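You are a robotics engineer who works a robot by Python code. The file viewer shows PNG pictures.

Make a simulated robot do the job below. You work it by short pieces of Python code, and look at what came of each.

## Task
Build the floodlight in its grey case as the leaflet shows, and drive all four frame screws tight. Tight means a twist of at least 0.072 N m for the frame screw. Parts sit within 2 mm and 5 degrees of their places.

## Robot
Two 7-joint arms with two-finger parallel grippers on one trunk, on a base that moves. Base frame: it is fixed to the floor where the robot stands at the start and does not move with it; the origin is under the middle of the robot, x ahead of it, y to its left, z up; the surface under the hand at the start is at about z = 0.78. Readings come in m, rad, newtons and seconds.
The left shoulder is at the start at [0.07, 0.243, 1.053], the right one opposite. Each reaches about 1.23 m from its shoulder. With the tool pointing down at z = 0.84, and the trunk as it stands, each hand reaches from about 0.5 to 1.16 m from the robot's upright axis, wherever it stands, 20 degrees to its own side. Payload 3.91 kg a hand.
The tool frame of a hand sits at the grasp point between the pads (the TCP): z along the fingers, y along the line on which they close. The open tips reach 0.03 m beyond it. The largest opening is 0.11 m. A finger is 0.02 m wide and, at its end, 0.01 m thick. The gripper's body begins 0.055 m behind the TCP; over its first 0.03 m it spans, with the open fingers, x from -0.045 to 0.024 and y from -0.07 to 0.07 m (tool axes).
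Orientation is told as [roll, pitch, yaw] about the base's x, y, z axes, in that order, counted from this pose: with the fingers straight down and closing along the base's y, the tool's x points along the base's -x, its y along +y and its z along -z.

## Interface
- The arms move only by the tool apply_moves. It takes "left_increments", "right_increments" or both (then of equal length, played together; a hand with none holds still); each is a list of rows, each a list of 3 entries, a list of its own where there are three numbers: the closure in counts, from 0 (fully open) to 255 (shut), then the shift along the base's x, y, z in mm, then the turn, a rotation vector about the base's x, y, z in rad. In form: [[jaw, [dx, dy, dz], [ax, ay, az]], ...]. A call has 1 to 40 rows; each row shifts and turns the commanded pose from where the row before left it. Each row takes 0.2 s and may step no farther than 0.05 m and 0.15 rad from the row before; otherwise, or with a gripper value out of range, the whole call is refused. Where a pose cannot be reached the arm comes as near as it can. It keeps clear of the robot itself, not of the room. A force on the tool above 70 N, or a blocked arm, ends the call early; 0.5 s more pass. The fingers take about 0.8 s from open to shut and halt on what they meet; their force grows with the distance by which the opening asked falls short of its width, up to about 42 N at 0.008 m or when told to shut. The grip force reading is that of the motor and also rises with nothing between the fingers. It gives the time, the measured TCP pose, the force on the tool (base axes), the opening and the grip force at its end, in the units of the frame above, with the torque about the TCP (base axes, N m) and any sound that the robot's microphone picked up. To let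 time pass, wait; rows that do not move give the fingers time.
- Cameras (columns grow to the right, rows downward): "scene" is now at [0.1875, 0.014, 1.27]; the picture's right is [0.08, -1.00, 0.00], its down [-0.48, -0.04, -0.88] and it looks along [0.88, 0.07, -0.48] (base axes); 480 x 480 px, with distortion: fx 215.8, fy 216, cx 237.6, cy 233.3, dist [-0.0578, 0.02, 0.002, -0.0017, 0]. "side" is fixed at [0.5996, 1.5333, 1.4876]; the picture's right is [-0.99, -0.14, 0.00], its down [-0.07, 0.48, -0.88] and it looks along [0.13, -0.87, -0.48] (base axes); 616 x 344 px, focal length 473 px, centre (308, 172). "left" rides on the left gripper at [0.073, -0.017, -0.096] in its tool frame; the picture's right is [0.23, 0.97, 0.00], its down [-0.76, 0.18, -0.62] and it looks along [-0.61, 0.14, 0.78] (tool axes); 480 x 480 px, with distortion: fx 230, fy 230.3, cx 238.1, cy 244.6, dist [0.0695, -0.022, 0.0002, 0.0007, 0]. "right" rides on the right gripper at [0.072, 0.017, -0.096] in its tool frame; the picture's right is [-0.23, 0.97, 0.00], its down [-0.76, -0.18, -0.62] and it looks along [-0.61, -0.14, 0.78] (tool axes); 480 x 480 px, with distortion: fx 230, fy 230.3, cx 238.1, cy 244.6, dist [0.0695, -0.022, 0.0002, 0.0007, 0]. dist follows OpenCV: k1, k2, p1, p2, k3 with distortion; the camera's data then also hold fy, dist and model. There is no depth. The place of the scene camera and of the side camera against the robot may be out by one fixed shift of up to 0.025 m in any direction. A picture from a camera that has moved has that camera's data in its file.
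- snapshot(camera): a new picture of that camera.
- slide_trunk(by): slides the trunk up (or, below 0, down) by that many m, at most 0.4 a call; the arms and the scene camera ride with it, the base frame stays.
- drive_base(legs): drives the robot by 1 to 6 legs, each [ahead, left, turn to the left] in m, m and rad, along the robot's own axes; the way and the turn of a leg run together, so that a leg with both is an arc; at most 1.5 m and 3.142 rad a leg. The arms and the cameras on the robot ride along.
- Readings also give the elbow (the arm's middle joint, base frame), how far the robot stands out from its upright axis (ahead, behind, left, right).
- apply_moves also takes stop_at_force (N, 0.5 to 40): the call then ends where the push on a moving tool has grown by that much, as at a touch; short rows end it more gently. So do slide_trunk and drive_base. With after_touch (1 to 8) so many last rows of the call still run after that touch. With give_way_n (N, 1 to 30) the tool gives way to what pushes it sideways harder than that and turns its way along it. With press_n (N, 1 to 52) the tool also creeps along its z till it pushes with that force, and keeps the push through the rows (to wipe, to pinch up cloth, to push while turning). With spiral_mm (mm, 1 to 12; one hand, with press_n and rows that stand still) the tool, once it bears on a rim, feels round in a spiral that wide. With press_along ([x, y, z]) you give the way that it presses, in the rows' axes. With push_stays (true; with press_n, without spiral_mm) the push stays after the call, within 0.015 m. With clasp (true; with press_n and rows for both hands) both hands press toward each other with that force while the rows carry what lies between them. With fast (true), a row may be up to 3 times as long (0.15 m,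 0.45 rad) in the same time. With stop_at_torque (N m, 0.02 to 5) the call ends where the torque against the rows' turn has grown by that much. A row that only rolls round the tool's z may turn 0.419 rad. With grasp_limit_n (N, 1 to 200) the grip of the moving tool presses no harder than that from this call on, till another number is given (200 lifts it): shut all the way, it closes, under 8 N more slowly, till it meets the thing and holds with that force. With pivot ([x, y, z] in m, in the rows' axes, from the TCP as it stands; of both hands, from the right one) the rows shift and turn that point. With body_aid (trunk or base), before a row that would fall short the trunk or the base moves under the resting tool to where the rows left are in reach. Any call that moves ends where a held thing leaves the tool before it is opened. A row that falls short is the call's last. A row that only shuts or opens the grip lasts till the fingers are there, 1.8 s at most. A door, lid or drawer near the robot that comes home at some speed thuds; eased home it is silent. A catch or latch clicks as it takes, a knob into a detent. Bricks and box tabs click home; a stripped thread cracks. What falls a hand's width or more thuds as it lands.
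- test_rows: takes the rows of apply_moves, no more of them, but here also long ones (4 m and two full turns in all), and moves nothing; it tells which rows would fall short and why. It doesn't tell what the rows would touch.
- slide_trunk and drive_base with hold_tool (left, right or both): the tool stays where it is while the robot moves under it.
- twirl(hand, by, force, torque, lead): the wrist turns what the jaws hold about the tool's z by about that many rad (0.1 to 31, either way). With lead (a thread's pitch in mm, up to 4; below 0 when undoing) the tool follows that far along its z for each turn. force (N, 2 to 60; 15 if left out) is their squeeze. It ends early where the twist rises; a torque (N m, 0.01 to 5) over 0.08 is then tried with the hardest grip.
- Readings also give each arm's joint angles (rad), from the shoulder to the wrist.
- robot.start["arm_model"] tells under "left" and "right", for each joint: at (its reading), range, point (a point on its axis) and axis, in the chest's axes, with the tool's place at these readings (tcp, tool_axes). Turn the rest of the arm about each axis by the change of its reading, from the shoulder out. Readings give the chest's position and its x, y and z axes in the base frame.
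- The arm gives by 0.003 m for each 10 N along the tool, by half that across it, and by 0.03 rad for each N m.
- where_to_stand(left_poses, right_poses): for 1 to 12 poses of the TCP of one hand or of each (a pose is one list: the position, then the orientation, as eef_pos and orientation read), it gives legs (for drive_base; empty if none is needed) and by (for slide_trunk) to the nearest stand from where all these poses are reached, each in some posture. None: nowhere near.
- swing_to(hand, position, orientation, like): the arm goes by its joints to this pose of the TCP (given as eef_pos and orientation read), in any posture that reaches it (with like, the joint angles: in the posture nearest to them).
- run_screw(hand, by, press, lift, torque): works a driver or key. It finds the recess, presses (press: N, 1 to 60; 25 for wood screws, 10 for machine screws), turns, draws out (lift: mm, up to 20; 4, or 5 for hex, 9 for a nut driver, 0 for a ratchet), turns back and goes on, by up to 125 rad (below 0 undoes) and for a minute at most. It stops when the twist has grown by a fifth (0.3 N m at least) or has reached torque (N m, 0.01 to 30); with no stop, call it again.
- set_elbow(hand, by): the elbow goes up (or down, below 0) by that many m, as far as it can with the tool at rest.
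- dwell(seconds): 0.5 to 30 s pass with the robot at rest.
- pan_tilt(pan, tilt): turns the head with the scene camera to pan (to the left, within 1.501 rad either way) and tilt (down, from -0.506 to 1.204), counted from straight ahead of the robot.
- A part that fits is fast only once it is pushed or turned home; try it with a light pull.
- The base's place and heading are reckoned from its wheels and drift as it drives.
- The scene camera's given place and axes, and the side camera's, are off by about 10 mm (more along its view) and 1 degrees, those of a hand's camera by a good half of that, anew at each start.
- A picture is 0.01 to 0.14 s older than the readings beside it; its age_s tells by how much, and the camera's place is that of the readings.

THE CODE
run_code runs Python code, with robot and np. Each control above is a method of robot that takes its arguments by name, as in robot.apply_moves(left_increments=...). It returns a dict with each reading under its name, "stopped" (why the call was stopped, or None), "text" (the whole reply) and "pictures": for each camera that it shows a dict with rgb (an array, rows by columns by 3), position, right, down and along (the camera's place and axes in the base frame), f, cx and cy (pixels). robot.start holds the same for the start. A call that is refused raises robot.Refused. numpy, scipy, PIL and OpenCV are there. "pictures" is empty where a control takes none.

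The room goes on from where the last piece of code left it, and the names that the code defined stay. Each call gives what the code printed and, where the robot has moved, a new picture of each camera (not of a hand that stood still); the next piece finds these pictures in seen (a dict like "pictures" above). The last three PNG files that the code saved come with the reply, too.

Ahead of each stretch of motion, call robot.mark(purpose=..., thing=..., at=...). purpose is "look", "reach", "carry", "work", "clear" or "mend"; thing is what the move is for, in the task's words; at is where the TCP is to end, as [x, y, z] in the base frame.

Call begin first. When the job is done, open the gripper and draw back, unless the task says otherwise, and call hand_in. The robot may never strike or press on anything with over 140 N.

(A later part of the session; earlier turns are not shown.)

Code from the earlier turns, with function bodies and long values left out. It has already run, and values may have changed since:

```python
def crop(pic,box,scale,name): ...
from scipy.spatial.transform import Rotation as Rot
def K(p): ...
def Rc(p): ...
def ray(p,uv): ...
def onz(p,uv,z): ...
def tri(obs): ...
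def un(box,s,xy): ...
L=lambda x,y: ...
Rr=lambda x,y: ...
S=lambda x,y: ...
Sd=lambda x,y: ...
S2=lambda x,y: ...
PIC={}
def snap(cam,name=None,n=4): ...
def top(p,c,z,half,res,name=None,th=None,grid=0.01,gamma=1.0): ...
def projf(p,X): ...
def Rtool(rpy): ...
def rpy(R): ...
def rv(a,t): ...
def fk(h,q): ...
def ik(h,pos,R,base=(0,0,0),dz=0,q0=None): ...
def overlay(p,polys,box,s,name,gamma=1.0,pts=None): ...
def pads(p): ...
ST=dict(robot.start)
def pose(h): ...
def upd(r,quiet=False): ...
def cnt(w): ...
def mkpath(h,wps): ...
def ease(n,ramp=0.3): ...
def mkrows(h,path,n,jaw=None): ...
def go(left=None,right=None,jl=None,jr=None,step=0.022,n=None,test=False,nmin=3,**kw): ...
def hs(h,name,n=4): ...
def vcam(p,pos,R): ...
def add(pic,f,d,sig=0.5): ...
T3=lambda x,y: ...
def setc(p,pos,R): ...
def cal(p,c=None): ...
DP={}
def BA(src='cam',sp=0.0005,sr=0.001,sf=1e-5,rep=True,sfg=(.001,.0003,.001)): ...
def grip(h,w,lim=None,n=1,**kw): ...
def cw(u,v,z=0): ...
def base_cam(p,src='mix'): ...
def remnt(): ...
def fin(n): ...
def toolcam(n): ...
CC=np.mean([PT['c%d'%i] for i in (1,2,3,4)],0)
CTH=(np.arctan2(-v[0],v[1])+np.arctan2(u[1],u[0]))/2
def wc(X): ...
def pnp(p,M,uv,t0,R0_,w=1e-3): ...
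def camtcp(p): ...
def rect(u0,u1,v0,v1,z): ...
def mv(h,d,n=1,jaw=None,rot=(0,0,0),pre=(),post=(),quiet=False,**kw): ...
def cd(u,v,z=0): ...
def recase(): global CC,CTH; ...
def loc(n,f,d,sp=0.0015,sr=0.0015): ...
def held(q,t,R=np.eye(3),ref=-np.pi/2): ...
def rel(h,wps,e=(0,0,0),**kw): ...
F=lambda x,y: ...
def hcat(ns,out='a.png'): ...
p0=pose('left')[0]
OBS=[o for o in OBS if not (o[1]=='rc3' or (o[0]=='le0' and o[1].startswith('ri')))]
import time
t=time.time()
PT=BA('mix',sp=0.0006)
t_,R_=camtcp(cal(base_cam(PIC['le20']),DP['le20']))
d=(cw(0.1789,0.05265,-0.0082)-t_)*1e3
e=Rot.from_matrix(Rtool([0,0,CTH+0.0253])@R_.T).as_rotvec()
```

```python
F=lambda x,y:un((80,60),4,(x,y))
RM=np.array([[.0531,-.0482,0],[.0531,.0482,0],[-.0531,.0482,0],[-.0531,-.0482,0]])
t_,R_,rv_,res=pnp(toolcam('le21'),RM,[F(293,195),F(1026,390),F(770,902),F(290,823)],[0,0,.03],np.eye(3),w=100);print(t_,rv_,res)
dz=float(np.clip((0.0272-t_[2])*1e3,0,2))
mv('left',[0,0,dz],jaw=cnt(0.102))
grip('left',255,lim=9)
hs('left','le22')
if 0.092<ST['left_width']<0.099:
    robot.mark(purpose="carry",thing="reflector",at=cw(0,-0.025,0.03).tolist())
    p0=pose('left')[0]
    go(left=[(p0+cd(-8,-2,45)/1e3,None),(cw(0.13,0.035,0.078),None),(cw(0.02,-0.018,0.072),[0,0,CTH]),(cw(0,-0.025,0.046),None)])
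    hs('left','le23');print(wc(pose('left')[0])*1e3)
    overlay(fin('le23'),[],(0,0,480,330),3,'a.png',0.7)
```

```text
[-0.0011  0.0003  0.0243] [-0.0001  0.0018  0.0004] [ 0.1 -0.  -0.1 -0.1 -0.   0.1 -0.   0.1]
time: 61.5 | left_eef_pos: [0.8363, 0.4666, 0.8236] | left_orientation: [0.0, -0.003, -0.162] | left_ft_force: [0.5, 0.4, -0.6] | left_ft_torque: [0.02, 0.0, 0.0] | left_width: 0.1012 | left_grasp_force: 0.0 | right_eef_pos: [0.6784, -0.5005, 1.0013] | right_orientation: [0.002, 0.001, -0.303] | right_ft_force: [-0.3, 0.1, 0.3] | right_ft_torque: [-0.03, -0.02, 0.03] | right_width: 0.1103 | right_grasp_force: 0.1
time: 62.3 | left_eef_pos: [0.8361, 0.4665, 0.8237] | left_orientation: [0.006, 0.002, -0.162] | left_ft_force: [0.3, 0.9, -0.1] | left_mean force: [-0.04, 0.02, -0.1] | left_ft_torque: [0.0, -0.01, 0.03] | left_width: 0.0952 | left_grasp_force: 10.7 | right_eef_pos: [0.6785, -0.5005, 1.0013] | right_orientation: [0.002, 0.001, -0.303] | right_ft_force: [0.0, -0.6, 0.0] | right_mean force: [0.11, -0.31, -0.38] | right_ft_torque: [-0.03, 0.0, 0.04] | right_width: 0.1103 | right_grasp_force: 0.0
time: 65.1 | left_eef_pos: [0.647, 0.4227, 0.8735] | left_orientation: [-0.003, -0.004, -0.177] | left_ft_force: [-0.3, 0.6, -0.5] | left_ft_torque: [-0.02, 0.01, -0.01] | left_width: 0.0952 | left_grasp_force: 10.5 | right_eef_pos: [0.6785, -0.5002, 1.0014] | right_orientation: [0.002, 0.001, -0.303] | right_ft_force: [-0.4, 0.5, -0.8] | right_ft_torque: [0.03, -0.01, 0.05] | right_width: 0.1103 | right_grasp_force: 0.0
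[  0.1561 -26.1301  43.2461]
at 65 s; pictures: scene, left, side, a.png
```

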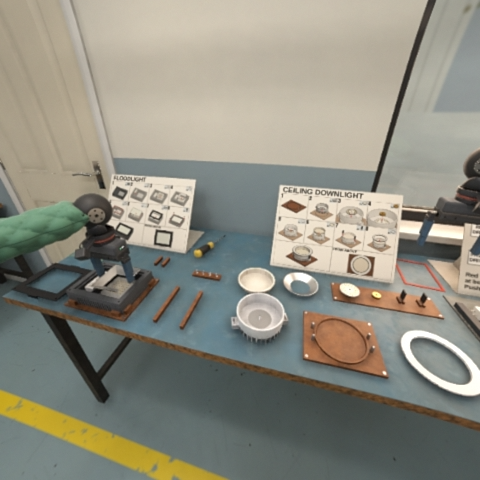

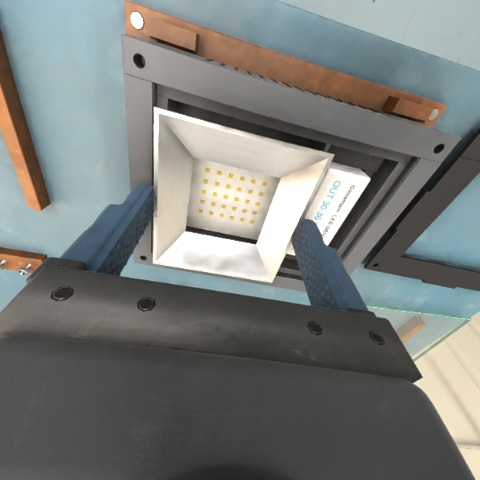

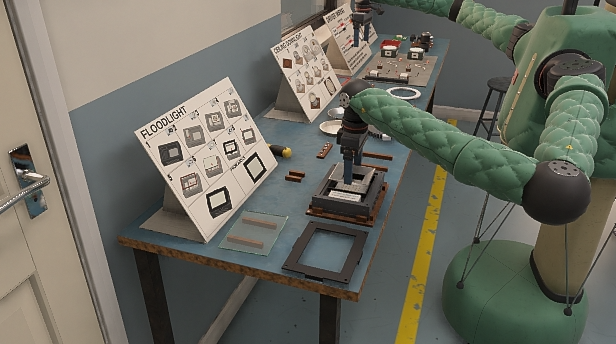

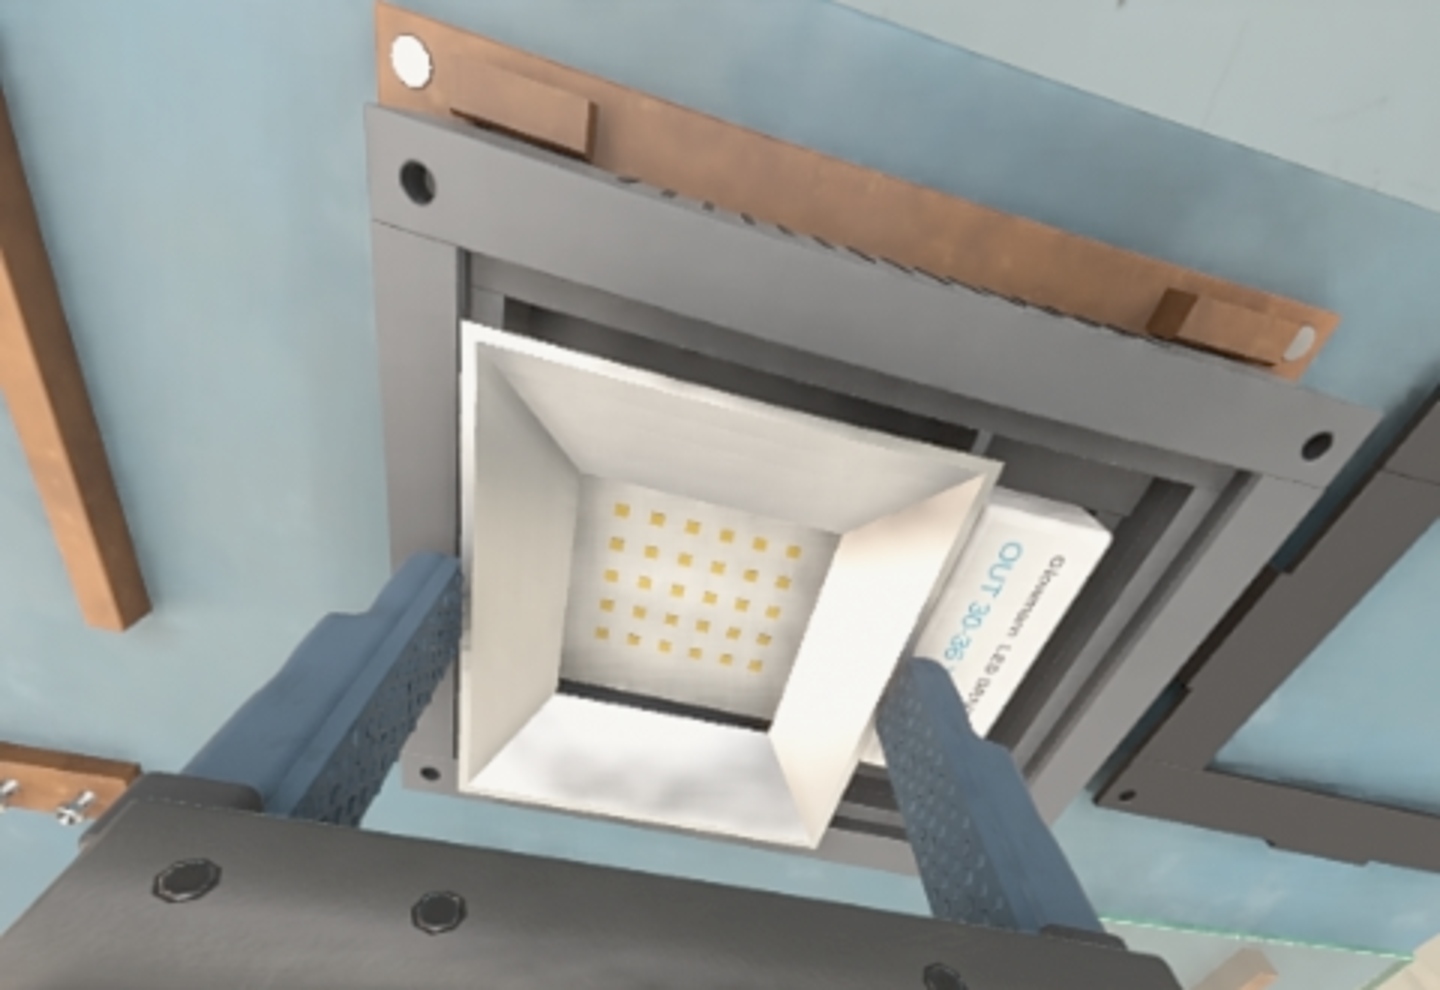

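```python
d23=dict(c1=(417,182),c2=(1317,446),c4=(429,773),rc1=(455,246),in1=(503,296),in2=(1195,487),rc2=(1260,473),f4=(1127,796))
add('le23',T3,d23);add('le23',T3,dict(j1=(411,60),j2=(1298,343)))
q=loc('le23',T3,d23)
tr,Rrf,rv_,res=pnp(toolcam('le23'),RM,[T3(460,319),T3(1004,463),T3(817,849),T3(458,790)],[0,0,.03],np.eye(3),w=50);print(tr,rv_,res)
X,e=held(q,tr,Rrf,ref=0)
print('divider',[wc(onz(q,T3(*a),CC[2]-0.006))*1e3 for a in [(980,430),(995,435)]])
print('outer',[wc(onz(q,T3(*a),CC[2]))*1e3 for a in [(365,102),(1384,412),(402,787)]])
```

```text
loc corr [ 0.09 -0.5   0.45 -0.38 -1.06 -0.58] res [-0.7 -0.2 -0.2 -0.1 -0.   0.2  1.2  0.3 -0.4 -0.1  0.3 -0.1 -0.2  0.   0.   0.3]
[-0.0005 -0.0002  0.0265] [ 0.0001 -0.0003 -0.0021] [-0.  -0.   0.1 -0.  -0.3  0.   0.2  0.1]
held at [ -0.39 -26.42  17.63] turn needed [ 0.0035  0.0037 -0.0098]
divider [array([-53.9634,  23.8012,  -6.    ]), array([-53.7762,  27.2912,  -6.    ])]
outer [array([-74.7942, -94.2237,   0.    ]), array([-75.0927,  94.654 ,   0.    ]), array([ 74.2186, -94.5249,   0.    ])]
at 65 s; pictures: none, as the robot has not moved
```

```python
rows=[[255,cd(0.2,0.7,-3).tolist(),(e*0.35).tolist()]]*2+[[255,[0,0,-1.5],[0,0,0]]]*6+[[255,[0,0,0],[0,0,0]]]
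r=upd(robot.apply_moves(left_increments=rows,stop_at_force=2.5))
hs('left','le24');print(wc(pose('left')[0])*1e3)
overlay(fin('le24'),[],(0,0,480,330),3,'a.png',0.7)
```

```text
time: 67.1 | left_eef_pos: [0.6481, 0.4246, 0.8609] | left_orientation: [-0.003, -0.001, -0.187] | left_ft_force: [-0.2, -0.2, 0.3] | left_ft_torque: [-0.03, 0.0, 0.01] | left_width: 0.0952 | left_grasp_force: 10.2 | right_eef_pos: [0.6785, -0.5003, 1.0014] | right_orientation: [0.002, 0.001, -0.303] | right_ft_force: [-0.7, 0.6, -0.6] | right_ft_torque: [0.03, 0.0, 0.0] | right_width: 0.1103 | right_grasp_force: 0.1
[  0.8845 -24.059   30.6461]
at 67 s; pictures: scene, left, side, a.png
```

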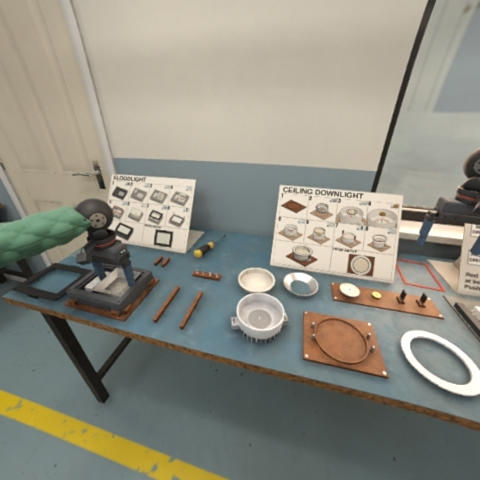

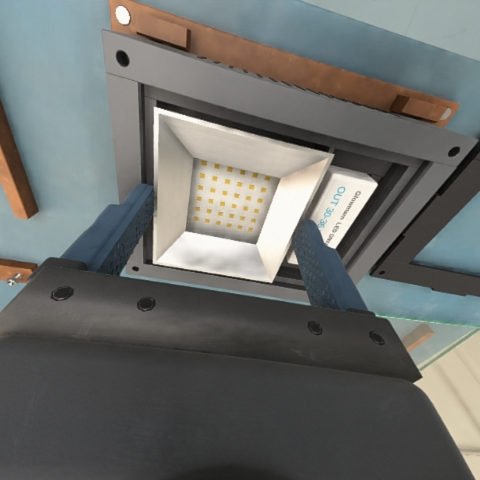

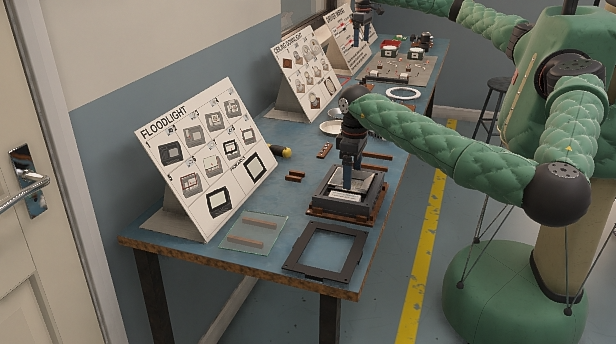

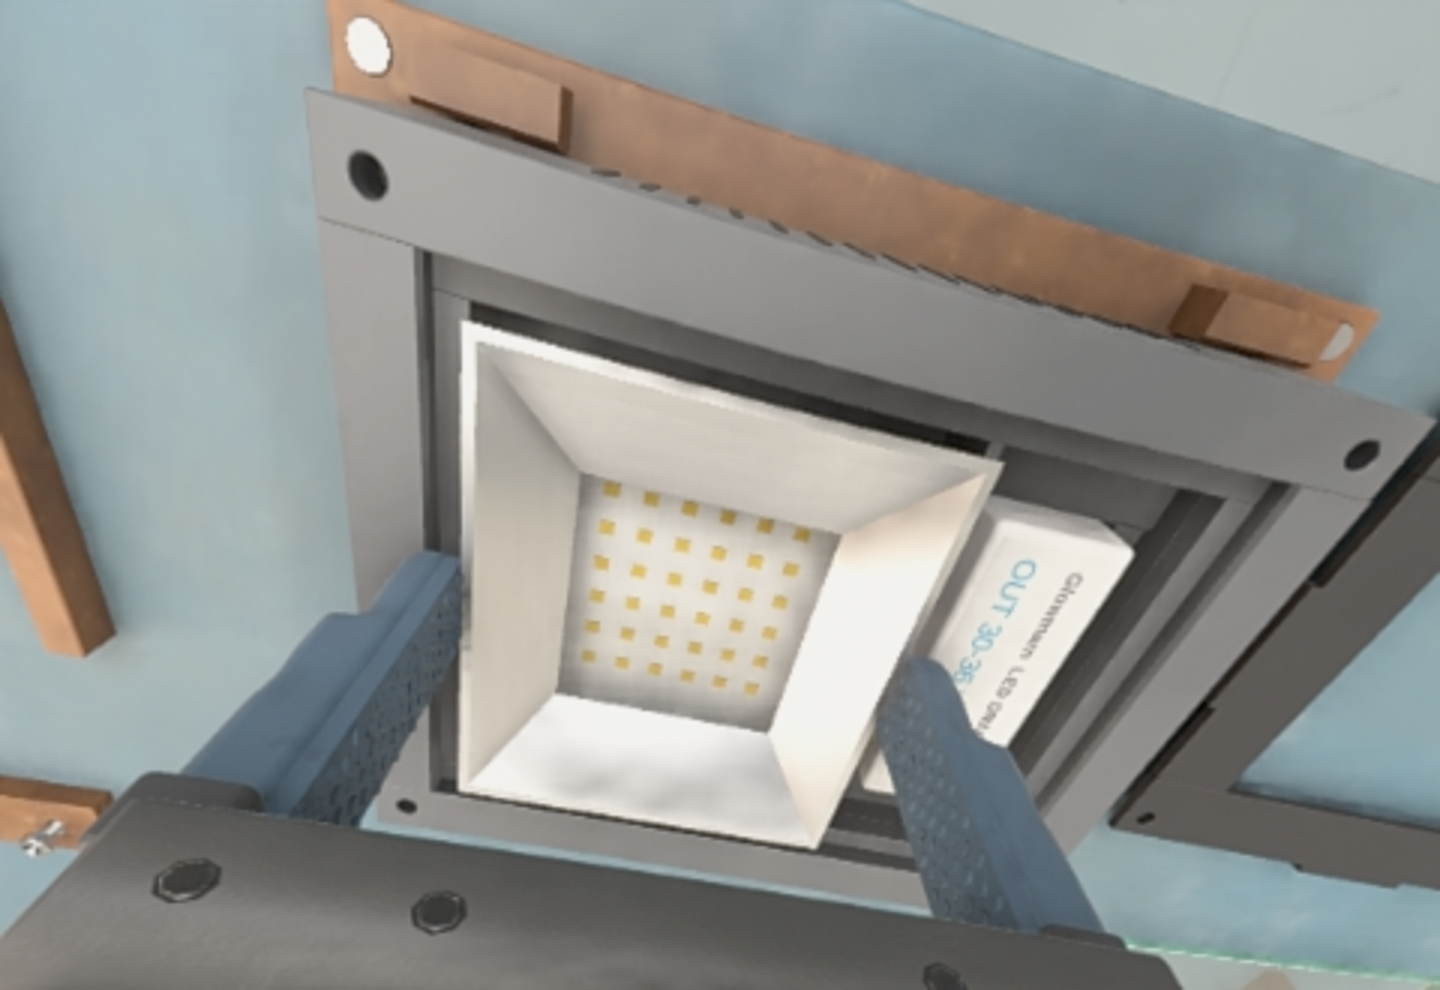

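```python
d24=dict(c1=(368,175),c2=(1361,455),c4=(405,806),rc1=(414,247),in1=(469,297),in2=(1227,499),f4=(1145,819))
add('le24',T3,d24);add('le24',T3,dict(j1=(368,46)))
q=loc('le24',T3,d24);X,e=held(q,tr,Rrf,ref=0)
if abs(X[0])<1 and abs(X[1]+25)<1:
    robot.mark(purpose="clear",thing="reflector",at=pose('left')[0].tolist())
    grip('left',0.102,n=2)
    hs('left','le25')
    overlay(fin('le25'),[rect(-53.1,53.1,-73.2,23.2,-8.4)],(0,0,480,330),3,'a.png',0.8)
```

```text
loc corr [-0.89 -0.21 -0.17 -0.07 -0.3   0.37] res [-0.7 -0.4 -0.1 -0.1  0.2 -0.   1.  -0.3 -0.3  0.7 -0.1  0.   0.1  0.2]
held at [  0.42 -24.34   4.02] turn needed [ 0.0033  0.0008 -0.0016]
time: 67.9 | left_eef_pos: [0.6486, 0.4259, 0.8605] | left_orientation: [-0.005, -0.001, -0.187] | left_ft_force: [-0.4, -0.5, 0.1] | left_mean force: [-0.03, -0.48, 0.24] | left_ft_torque: [-0.04, 0.01, 0.04] | left_width: 0.1016 | left_grasp_force: 0.1 | right_eef_pos: [0.6784, -0.5004, 1.0014] | right_orientation: [0.002, 0.001, -0.303] | right_ft_force: [0.4, -0.1, 0.4] | right_mean force: [0.05, 0.0, 0.03] | right_ft_torque: [0.02, -0.01, -0.01] | right_width: 0.1103 | right_grasp_force: 0.0
at 68 s; pictures: scene, left, side, a.png
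```

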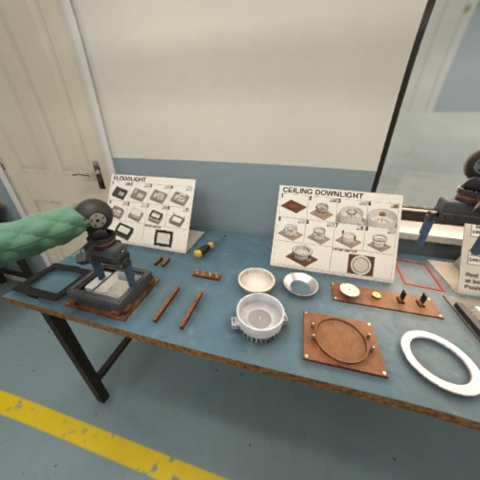

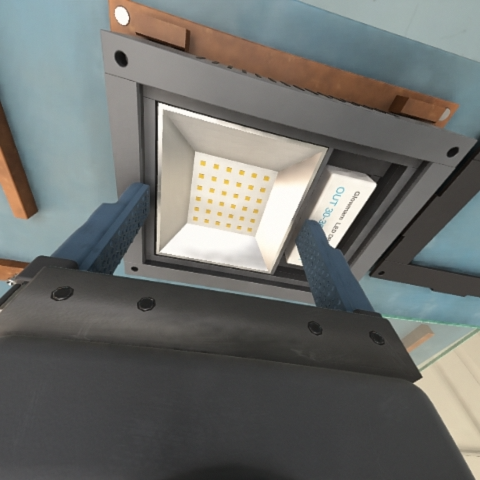

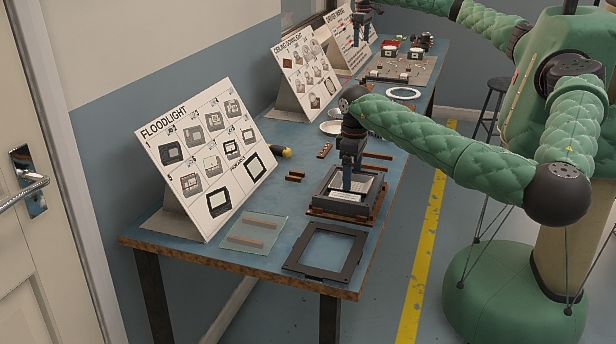

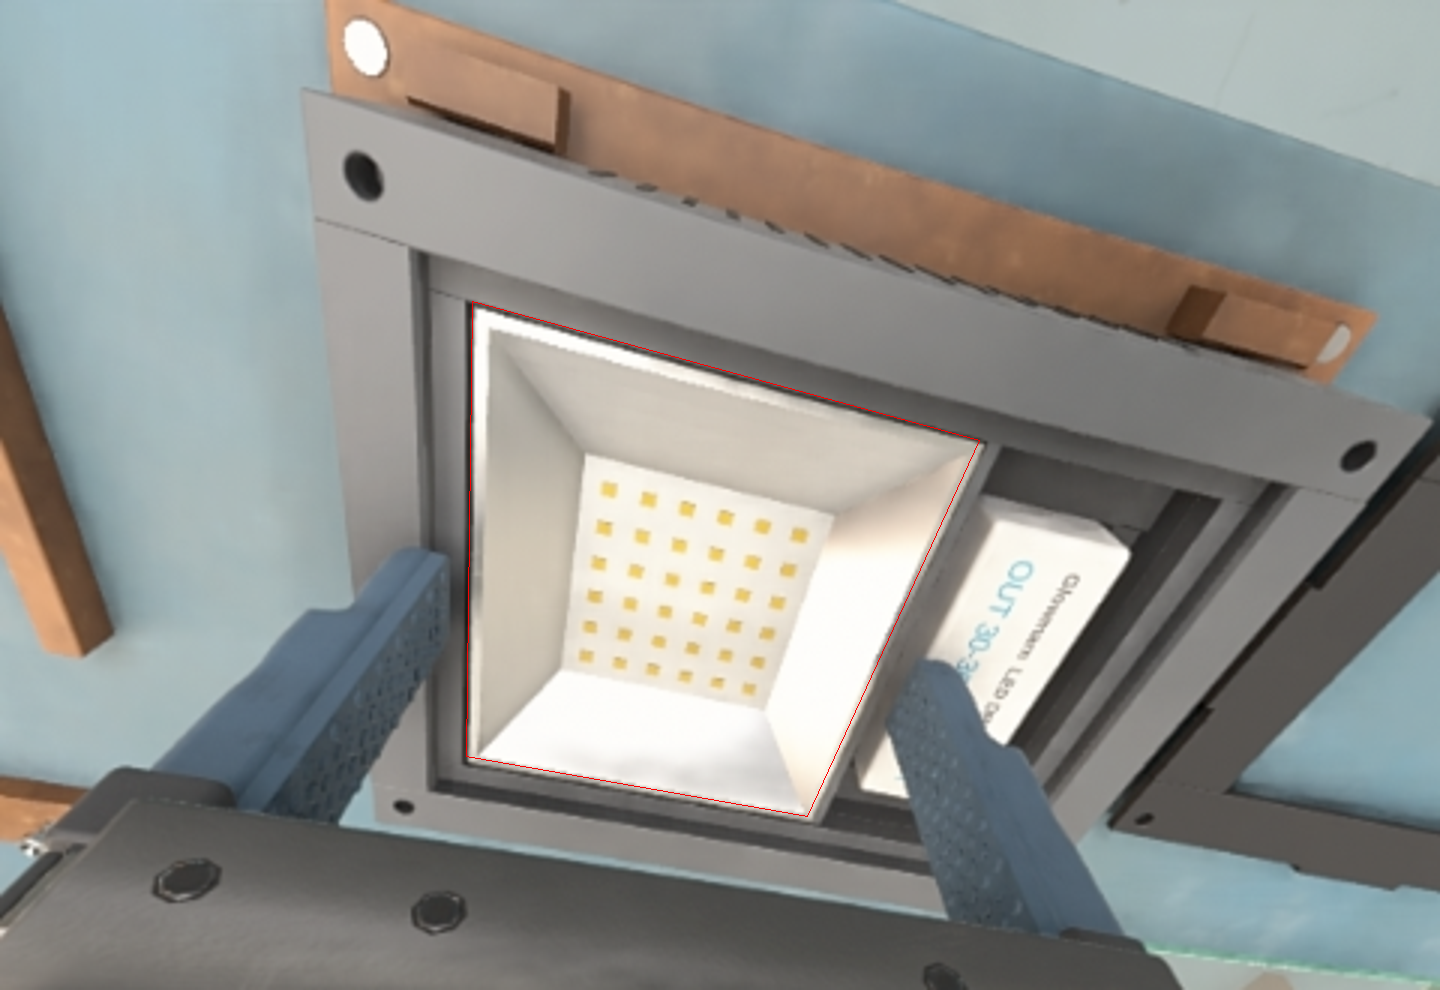

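```python
q=loc('le25',T3,dict(c1=(363,175),c2=(1358,456),c4=(403,807),rc1=(409,247),in1=(465,298),in2=(1224,500),f4=(1144,819)))
t_,R_,rv_,res=pnp(q,RM,[T3(472,306),T3(982,443),T3(812,820),T3(467,759)],cw(0,-.025,-.008),Rtool([0,0,CTH]),w=10);print('refl',wc(t_)*1e3,rv_,res)
p=fin('ri1')
G=np.array([onz(p,a,0.782) for a in [(183,206),(258,188),(275,265),(215,278)]]);print(G,wc(G))
top(p,G.mean(0),0.782,(0.16,0.2),0.0003,'a.png',th=CTH)
crop(PIC['ri1'],(120,140,360,320),5,'b.png')
```

```text
loc corr [-0.28 -0.1   0.22  0.73 -0.62 -0.09] res [-0.6 -0.2 -0.  -0.2  0.  -0.2  1.1 -0.2 -0.4  0.6 -0.1 -0.   0.   0.4]
refl [ -0.0133 -24.6906  -7.1864] [ 0.0083 -0.0011  0.0049] [-0.  -0.   0.2 -0.2 -0.7  0.1  0.5  0.2]
[[ 0.7235 -0.6198  0.782 ]
 [ 0.7554 -0.5086  0.782 ]
 [ 0.9058 -0.5513  0.782 ]
 [ 0.8778 -0.6659  0.782 ]] [[ 0.2687 -1.0363 -0.0483]
 [ 0.2794 -0.9212 -0.0483]
 [ 0.4351 -0.9352 -0.0483]
 [ 0.4289 -1.053  -0.0483]]
at 68 s; pictures: a.png, b.png
```

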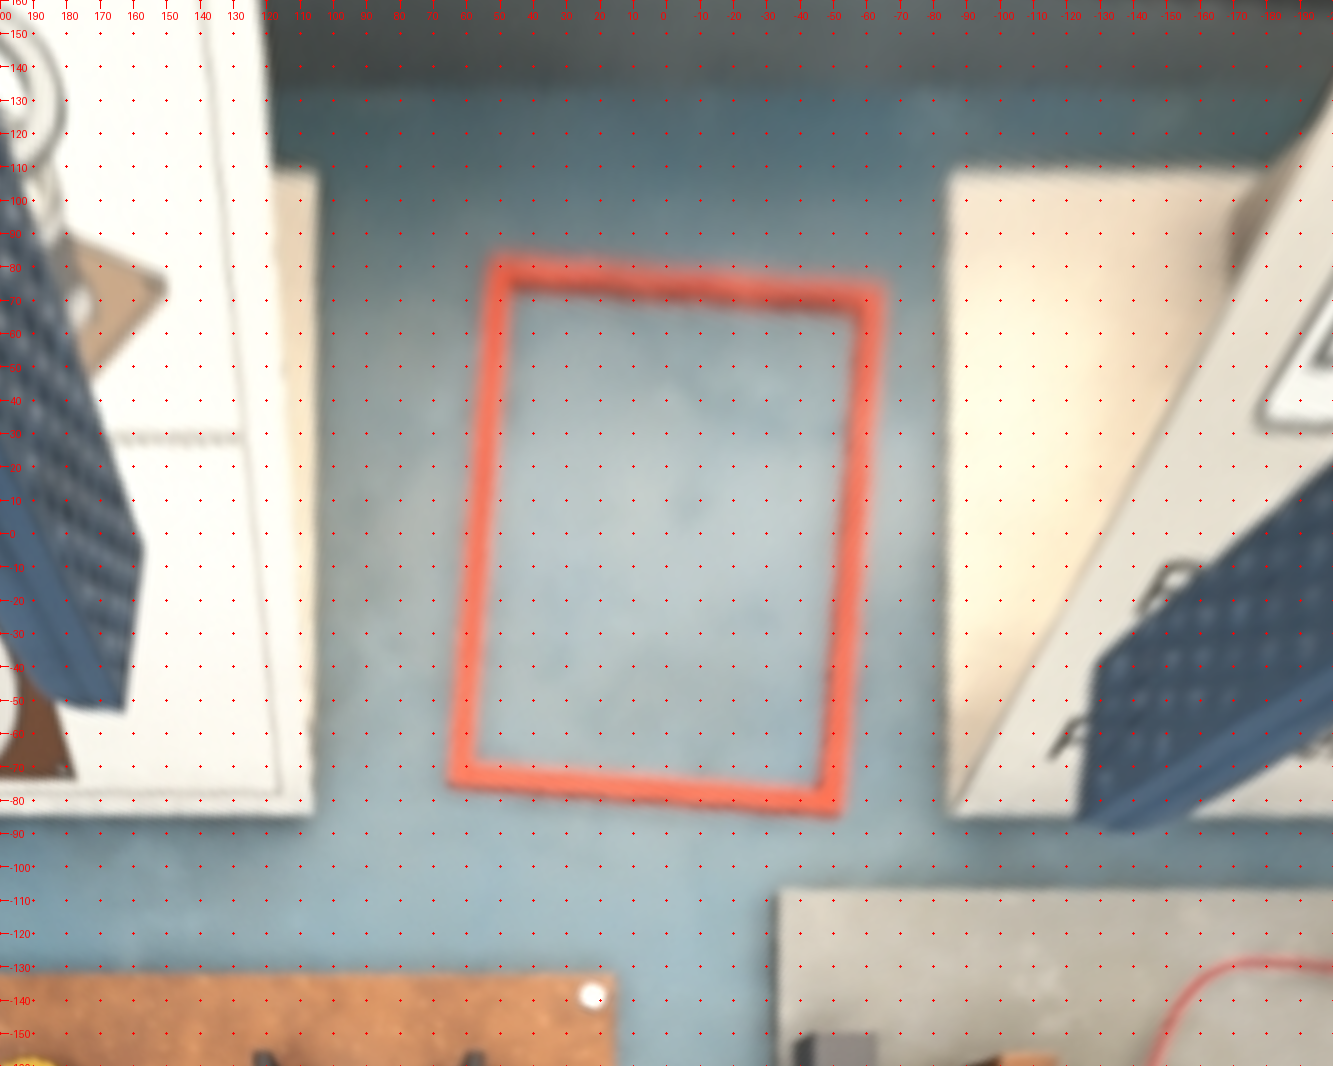

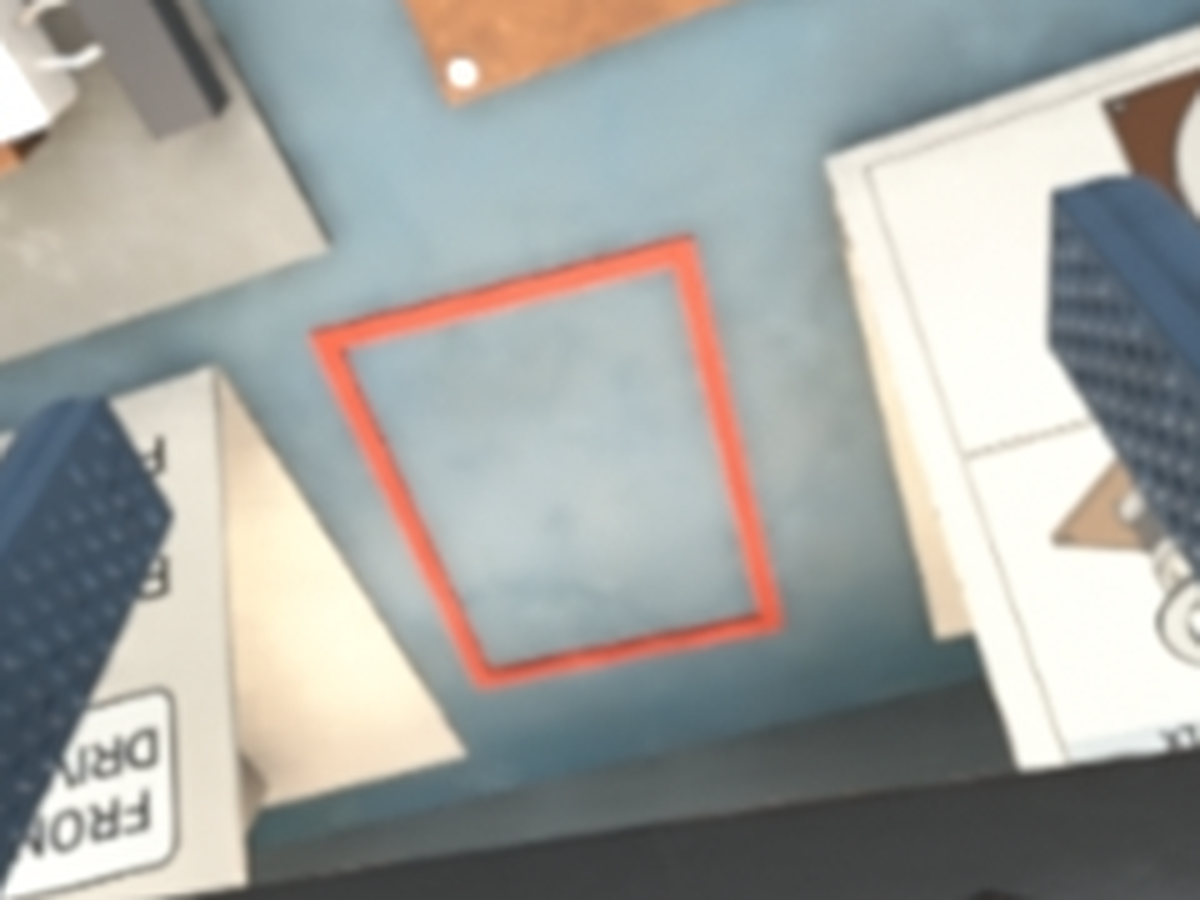

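```python
GY=CTH-np.radians(4.3)-np.pi/2
lw=[(cw(0.005,-0.015,0.07),None),(cw(0.07,0.15,0.12),[0,0,CTH])];rw=[([0.735,-0.56,0.91],[0,0,GY+0.15]),([0.7424,-0.565,0.86],[0,0,GY])]
robot.mark(purpose="reach",thing="gasket",at=[0.7424,-0.565,0.81])
go(left=lw,right=rw,jl=cnt(0.032),jr=cnt(0.028))
hs('left','le26');hs('right','ri2')
crop(PIC['le26'],(0,0,480,330),3,'a.png');overlay(fin('ri2'),[np.r_[G,G[:1]]],(0,0,480,330),3,'b.png')
```

```text
time: 72.2 | left_eef_pos: [0.7483, 0.5819, 0.9501] | left_orientation: [-0.002, -0.005, -0.192] | left_ft_force: [-0.4, 0.2, 0.0] | left_ft_torque: [0.04, 0.0, 0.0] | left_width: 0.0407 | left_grasp_force: 0.1 | right_eef_pos: [0.7434, -0.5652, 0.8585] | right_orientation: [-0.002, -0.001, -1.831] | right_ft_force: [0.6, -0.2, 0.1] | right_ft_torque: [-0.03, 0.01, 0.0] | right_width: 0.0285 | right_grasp_force: 0.1
at 72 s; pictures: scene, right, left, side, a.png, b.png
```

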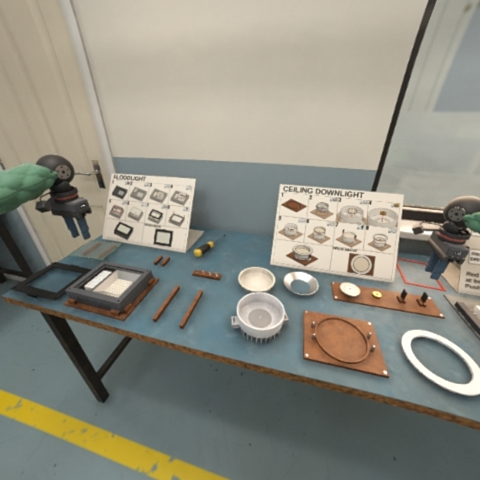

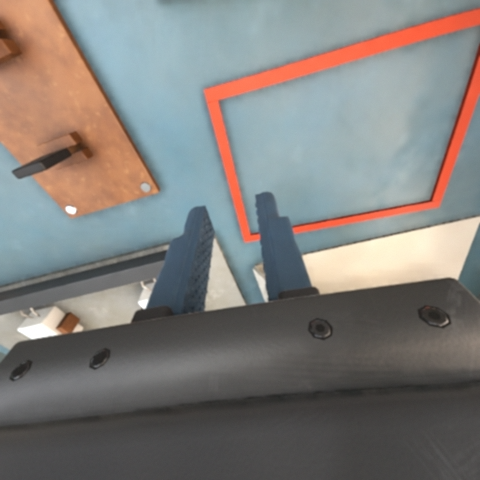

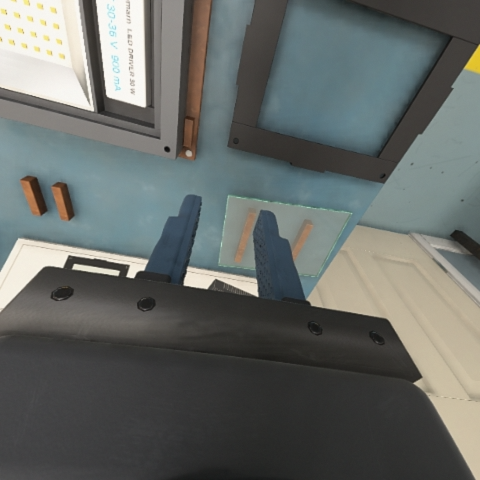

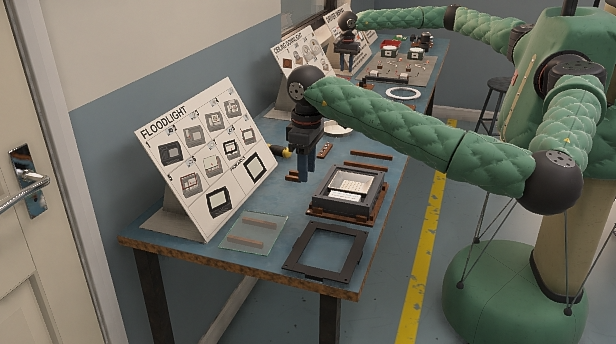

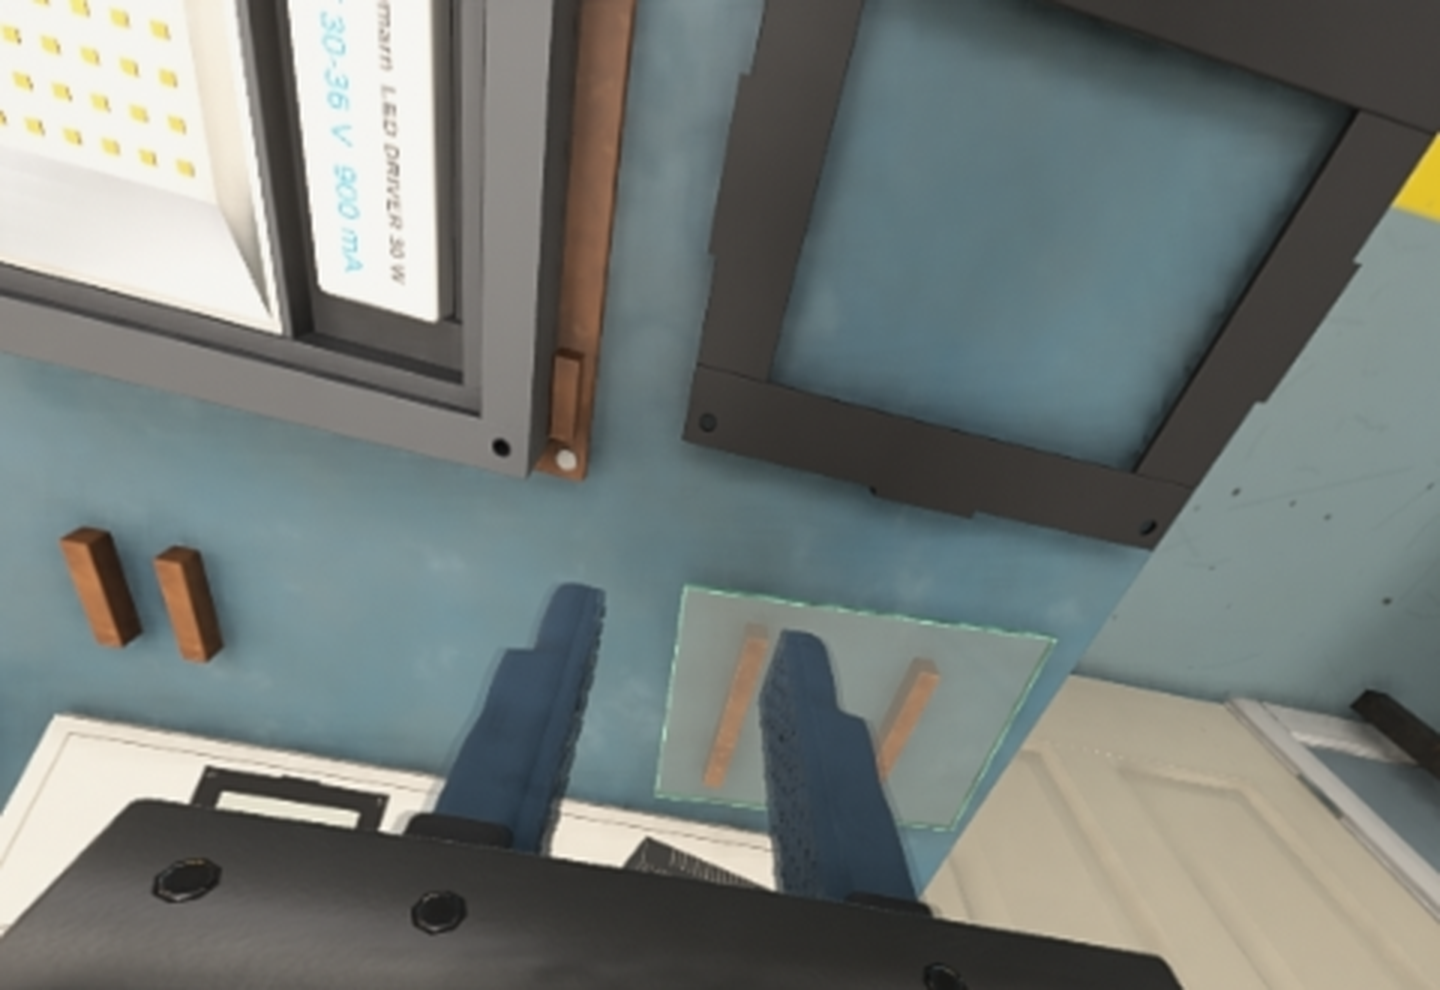

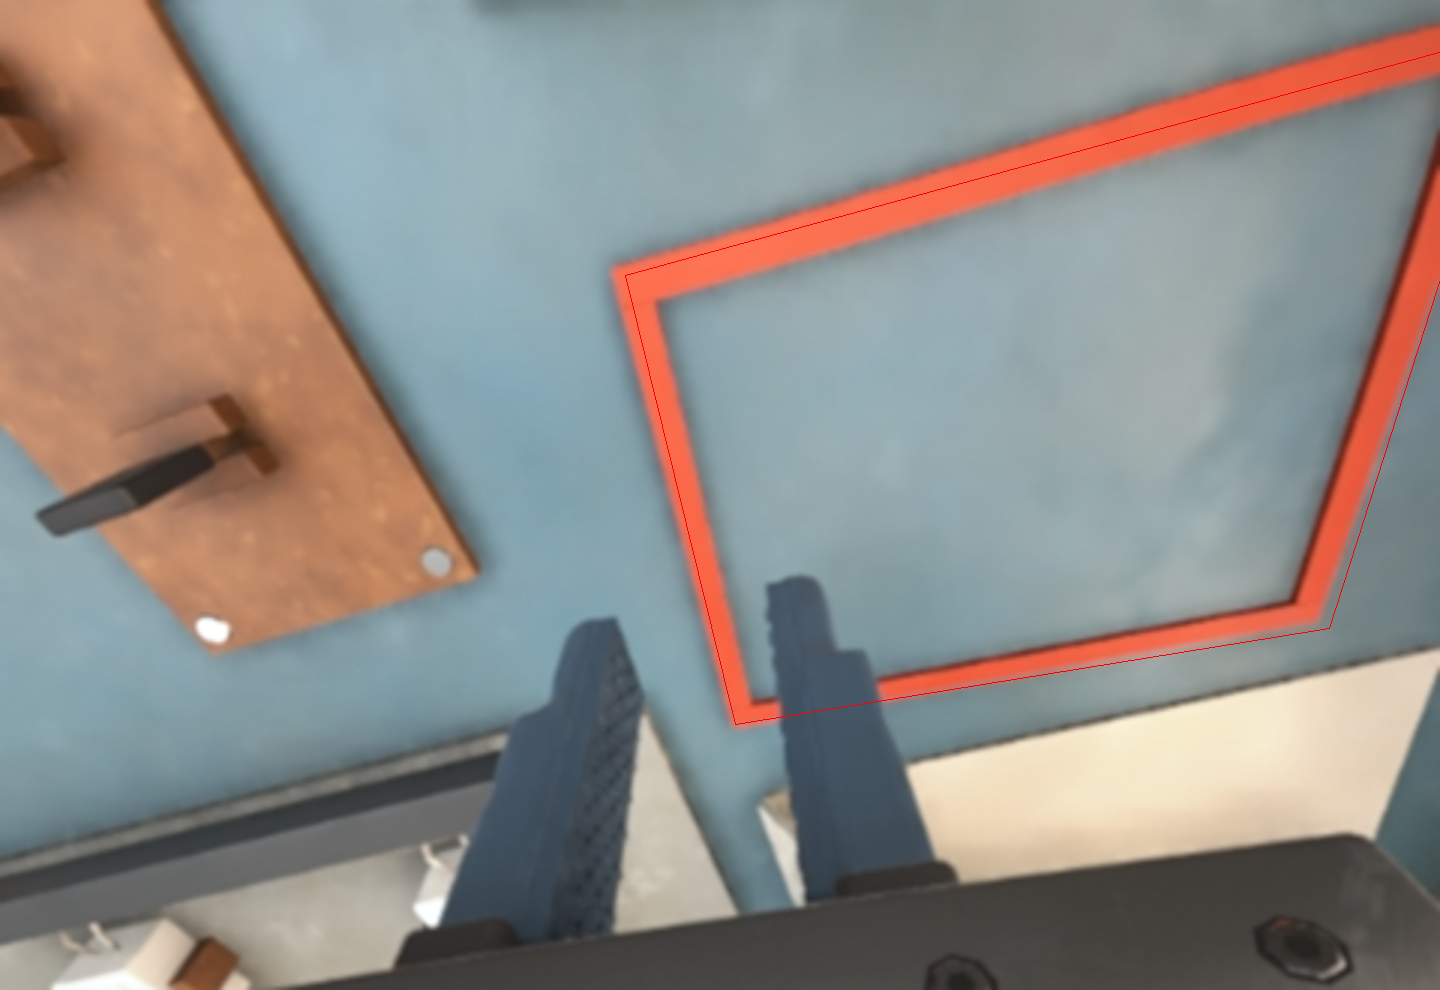

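```python
add('ri1',lambda x,y:un((120,140),5,(x,y)),dict(q1=(309,333),q2=(694,235),q4=(481,690),w1=(462,73),w2=(452,107),l3=(212,368)))
add('ri2',T3,dict(q2=(609,267),q1=(736,725),q4=(1320,621),w1=(436,562),w2=(476,577),l3=(759,803)))
add('le26',T3,dict(c3=(501,447),j3=(566,460),f4=(707,422),f3=(1148,526),g1=(686,586),g2=(1056,640),g3=(953,829),g4=(655,796),lbr=(56,714),fbr=(205,767),fbl=(389,794),in3=(464,383)))
add('si0',Sd,dict(f3=(516,753),g2=(404,693)))
remnt()
PT=BA('mix',sp=0.0006);recase()
for k in PT:
    if k[0] in 'cg' or k[:2] in ('f3','f1','f2','f4'): print(k,(wc(PT[k])*1000).round(1))
for k in ('q1','q2','q4','w1','w2','l3'): print(k,PT[k])
print(np.linalg.norm(PT['q1']-PT['q2']),np.linalg.norm(PT['q1']-PT['q4']))
d=PT['q4']-PT['q1'];d2=PT['q2']-PT['q1'];print(np.arctan2(d[1],d[0])-np.pi/2,np.arctan2(d2[1],d2[0])-np.pi,GY)
print(onz(fin('ri2'),T3(656,301),0.783))
```

```text
left [ 0.0722 -0.0172 -0.0952] [0.0011 0.0008 0.0008]
right [ 0.0733  0.0175 -0.0955] [0.0002 0.0009 0.0005]
le0 rms 0.35 [ 0.1297  0.4964 -0.4108 -0.6374 -0.4733  0.3608] []
le1 rms 0.24 [-0.0048  0.0318 -0.5528  0.4684  0.0937  0.1486] []
le10 rms 0.15 [-0.2208 -0.6548 -0.7308  0.2456 -0.2832  0.1382] []
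le11 rms 0.19 [ 0.3384  0.2268  1.073  -0.0036  0.1773  0.4373] []
le13 rms 0.21 [-0.3078  0.1299 -0.5186 -0.8139  0.4983 -0.0155] []
le19 rms 0.18 [ 0.2945  0.2244 -0.0167  0.0537  0.8644 -0.1084] []
le2 rms 0.24 [-0.418  -0.111  -0.5214  0.1847 -0.3139 -1.3392] [('dA', array([0.9, 0.1]))]
le20 rms 0.3 [ 0.1229 -0.3294  0.5426  0.2741  0.134  -0.0829] [('ri3', array([-0.1, -1. ]))]
le23 rms 0.2 [-0.2708  0.3592  0.0022 -0.6416 -0.6882  0.1922] []
le24 rms 0.17 [-0.0648 -0.6521 -0.1429  0.4442  0.2831 -0.0083] []
le26 rms 0.28 [ 0.3704  0.1254 -0.2072 -0.0827  0.8167 -0.455 ] []
le3 rms 0.18 [ 0.3885 -0.6406 -0.2058  0.25    0.4192 -0.0653] []
le4 rms 0.16 [-0.193  -0.4058  0.0445  0.2044  0.1337  0.2608] []
le6 rms 0.31 [ 0.364   0.2503  0.0663 -0.6864 -0.0896  0.4185] [('ri2', array([-1.4, -0.2]))]
le7 rms 0.14 [ 0.1916  0.3247  0.4017 -0.0717 -0.1416 -0.0445] []
le8 rms 0.24 [ 0.7644 -0.2158  0.7966  0.3283 -0.5315 -0.0783] []
le9 rms 0.29 [-0.0165  0.303   0.1216  0.5036 -0.1977  0.1926] [('in1', array([0.2, 1. ]))]
ri0 rms 0.24 [-0.2209  0.0686 -0.2399 -0.0457 -0.3126  0.0631] []
ri1 rms 0.11 [ 0.2499 -0.3857  0.0109  0.3535  0.2061  0.1943] []
ri2 rms 0.06 [ 0.2765  0.3644 -0.025  -0.2206  0.2016 -0.0546] []
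si0 rms 0.26 [-0.0005  0.0197  0.0082  0.0019 -0.0035 -0.0015] []
left fing [-0.1  0.3 -0.  -0.1 -0.2  0.2 -0.1 -0.3]
right fing [-0.1 -0.3  0.3  0.6 -0.  -0.1 -0.2 -0. ]
mix 0.0006 cost 195.2918855814671 [ 0.0062  0.0009 -0.012   0.0034  0.0042 -0.005 ] [0.0024 0.001  0.0051 0.0072 0.0016 0.0012] fg,df [-0.0006  0.0008 -0.0011 -0.      0.     -0.    ] 
 sd [0.0002 0.0006 0.0007 0.0011 0.0008 0.0008 0.0004 0.0007 0.0008 0.0022 0.0025 0.0017] [0.0001 0.0002 0.0009 0.     0.     0.    ]
[0.6517 0.4486 0.8307] -10.739330799260221
c1 [-66.8 -86.9  -0.1]
c2 [-66.9  86.9  -0.2]
c3 [67.  87.2  0.4]
c4 [ 66.8 -87.1  -0.1]
f1 [-78.4 148.4 -39.4]
f2 [-78.2 323.1 -39.5]
f4 [ 55.6 149.1 -40.3]
g1 [116.2 153.3 -33.4]
g4 [234.4 162.7 -34. ]
g3 [220.9 320.1 -32.8]
f3 [ 54.8 322.6 -39.3]
g2 [104.7 311.4 -33. ]
q1 [ 0.723  -0.6225  0.7794]
q2 [ 0.7535 -0.5063  0.7815]
q4 [ 0.8762 -0.662   0.7829]
w1 [ 0.6821 -0.5366  0.7863]
w2 [ 0.6879 -0.5443  0.7857]
l3 [ 0.7161 -0.6532  0.783 ]
0.12014800392503933 0.1582603426120747
-1.8236296875255062 -1.827677179715872 -1.832444357737167
[ 0.7591 -0.5154  0.783 ]
at 72 s; pictures: none, as the robot has not moved
```

```python
go(right=[([0.7414,-0.5652,0.8155],[0,0,-1.826])],n=5,jr=cnt(0.02))
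r=mv('right',[0,0,-9],n=12,stop_at_force=2.5)
mv('right',[0,0,-0.7],post=[[0,0,0]]*2)
hs('right','ri3')
overlay(fin('ri3'),[],(0,0,480,330),3,'a.png')
```

```text
time: 73.7 | left_eef_pos: [0.7479, 0.5817, 0.9506] | left_orientation: [-0.001, -0.005, -0.19] | left_ft_force: [1.4, -0.1, 0.2] | left_ft_torque: [0.04, -0.01, -0.02] | left_width: 0.0317 | left_grasp_force: 0.0 | right_eef_pos: [0.7393, -0.5642, 0.8167] | right_orientation: [0.002, -0.001, -1.823] | right_ft_force: [-0.4, 0.0, -0.9] | right_ft_torque: [0.04, 0.0, 0.02] | right_width: 0.0202 | right_grasp_force: 0.0
time: 76.4 | left_eef_pos: [0.748, 0.5818, 0.9504] | left_orientation: [-0.001, -0.005, -0.19] | left_ft_force: [-1.1, -0.5, 0.8] | left_ft_torque: [0.0, 0.03, 0.02] | left_width: 0.0317 | left_grasp_force: 0.1 | right_eef_pos: [0.7413, -0.5648, 0.8096] | right_orientation: [0.002, -0.001, -1.823] | right_ft_force: [1.6, 0.3, 0.5] | right_ft_torque: [0.01, 0.03, -0.01] | right_width: 0.0202 | right_grasp_force: 0.2 | stopped in row 11 (right hand): the force on the tool changed by as much as was asked; the commanded pose now lies on the row's line, as far along as the tool got
time: 77.0 | left_eef_pos: [0.748, 0.5818, 0.9505] | left_orientation: [-0.001, -0.005, -0.19] | left_ft_force: [-0.4, 0.0, 0.2] | left_mean force: [-0.5, -0.16, 0.21] | left_ft_torque: [-0.01, 0.02, -0.04] | left_width: 0.0317 | left_grasp_force: 0.0 | right_eef_pos: [0.7413, -0.5648, 0.8096] | right_orientation: [0.002, -0.001, -1.823] | right_ft_force: [0.9, -1.1, 0.6] | right_mean force: [0.81, 0.15, 0.93] | right_ft_torque: [0.0, 0.0, -0.02] | right_width: 0.0201 | right_grasp_force: 0.0
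at 77 s; pictures: scene, right, left, side, a.png
```

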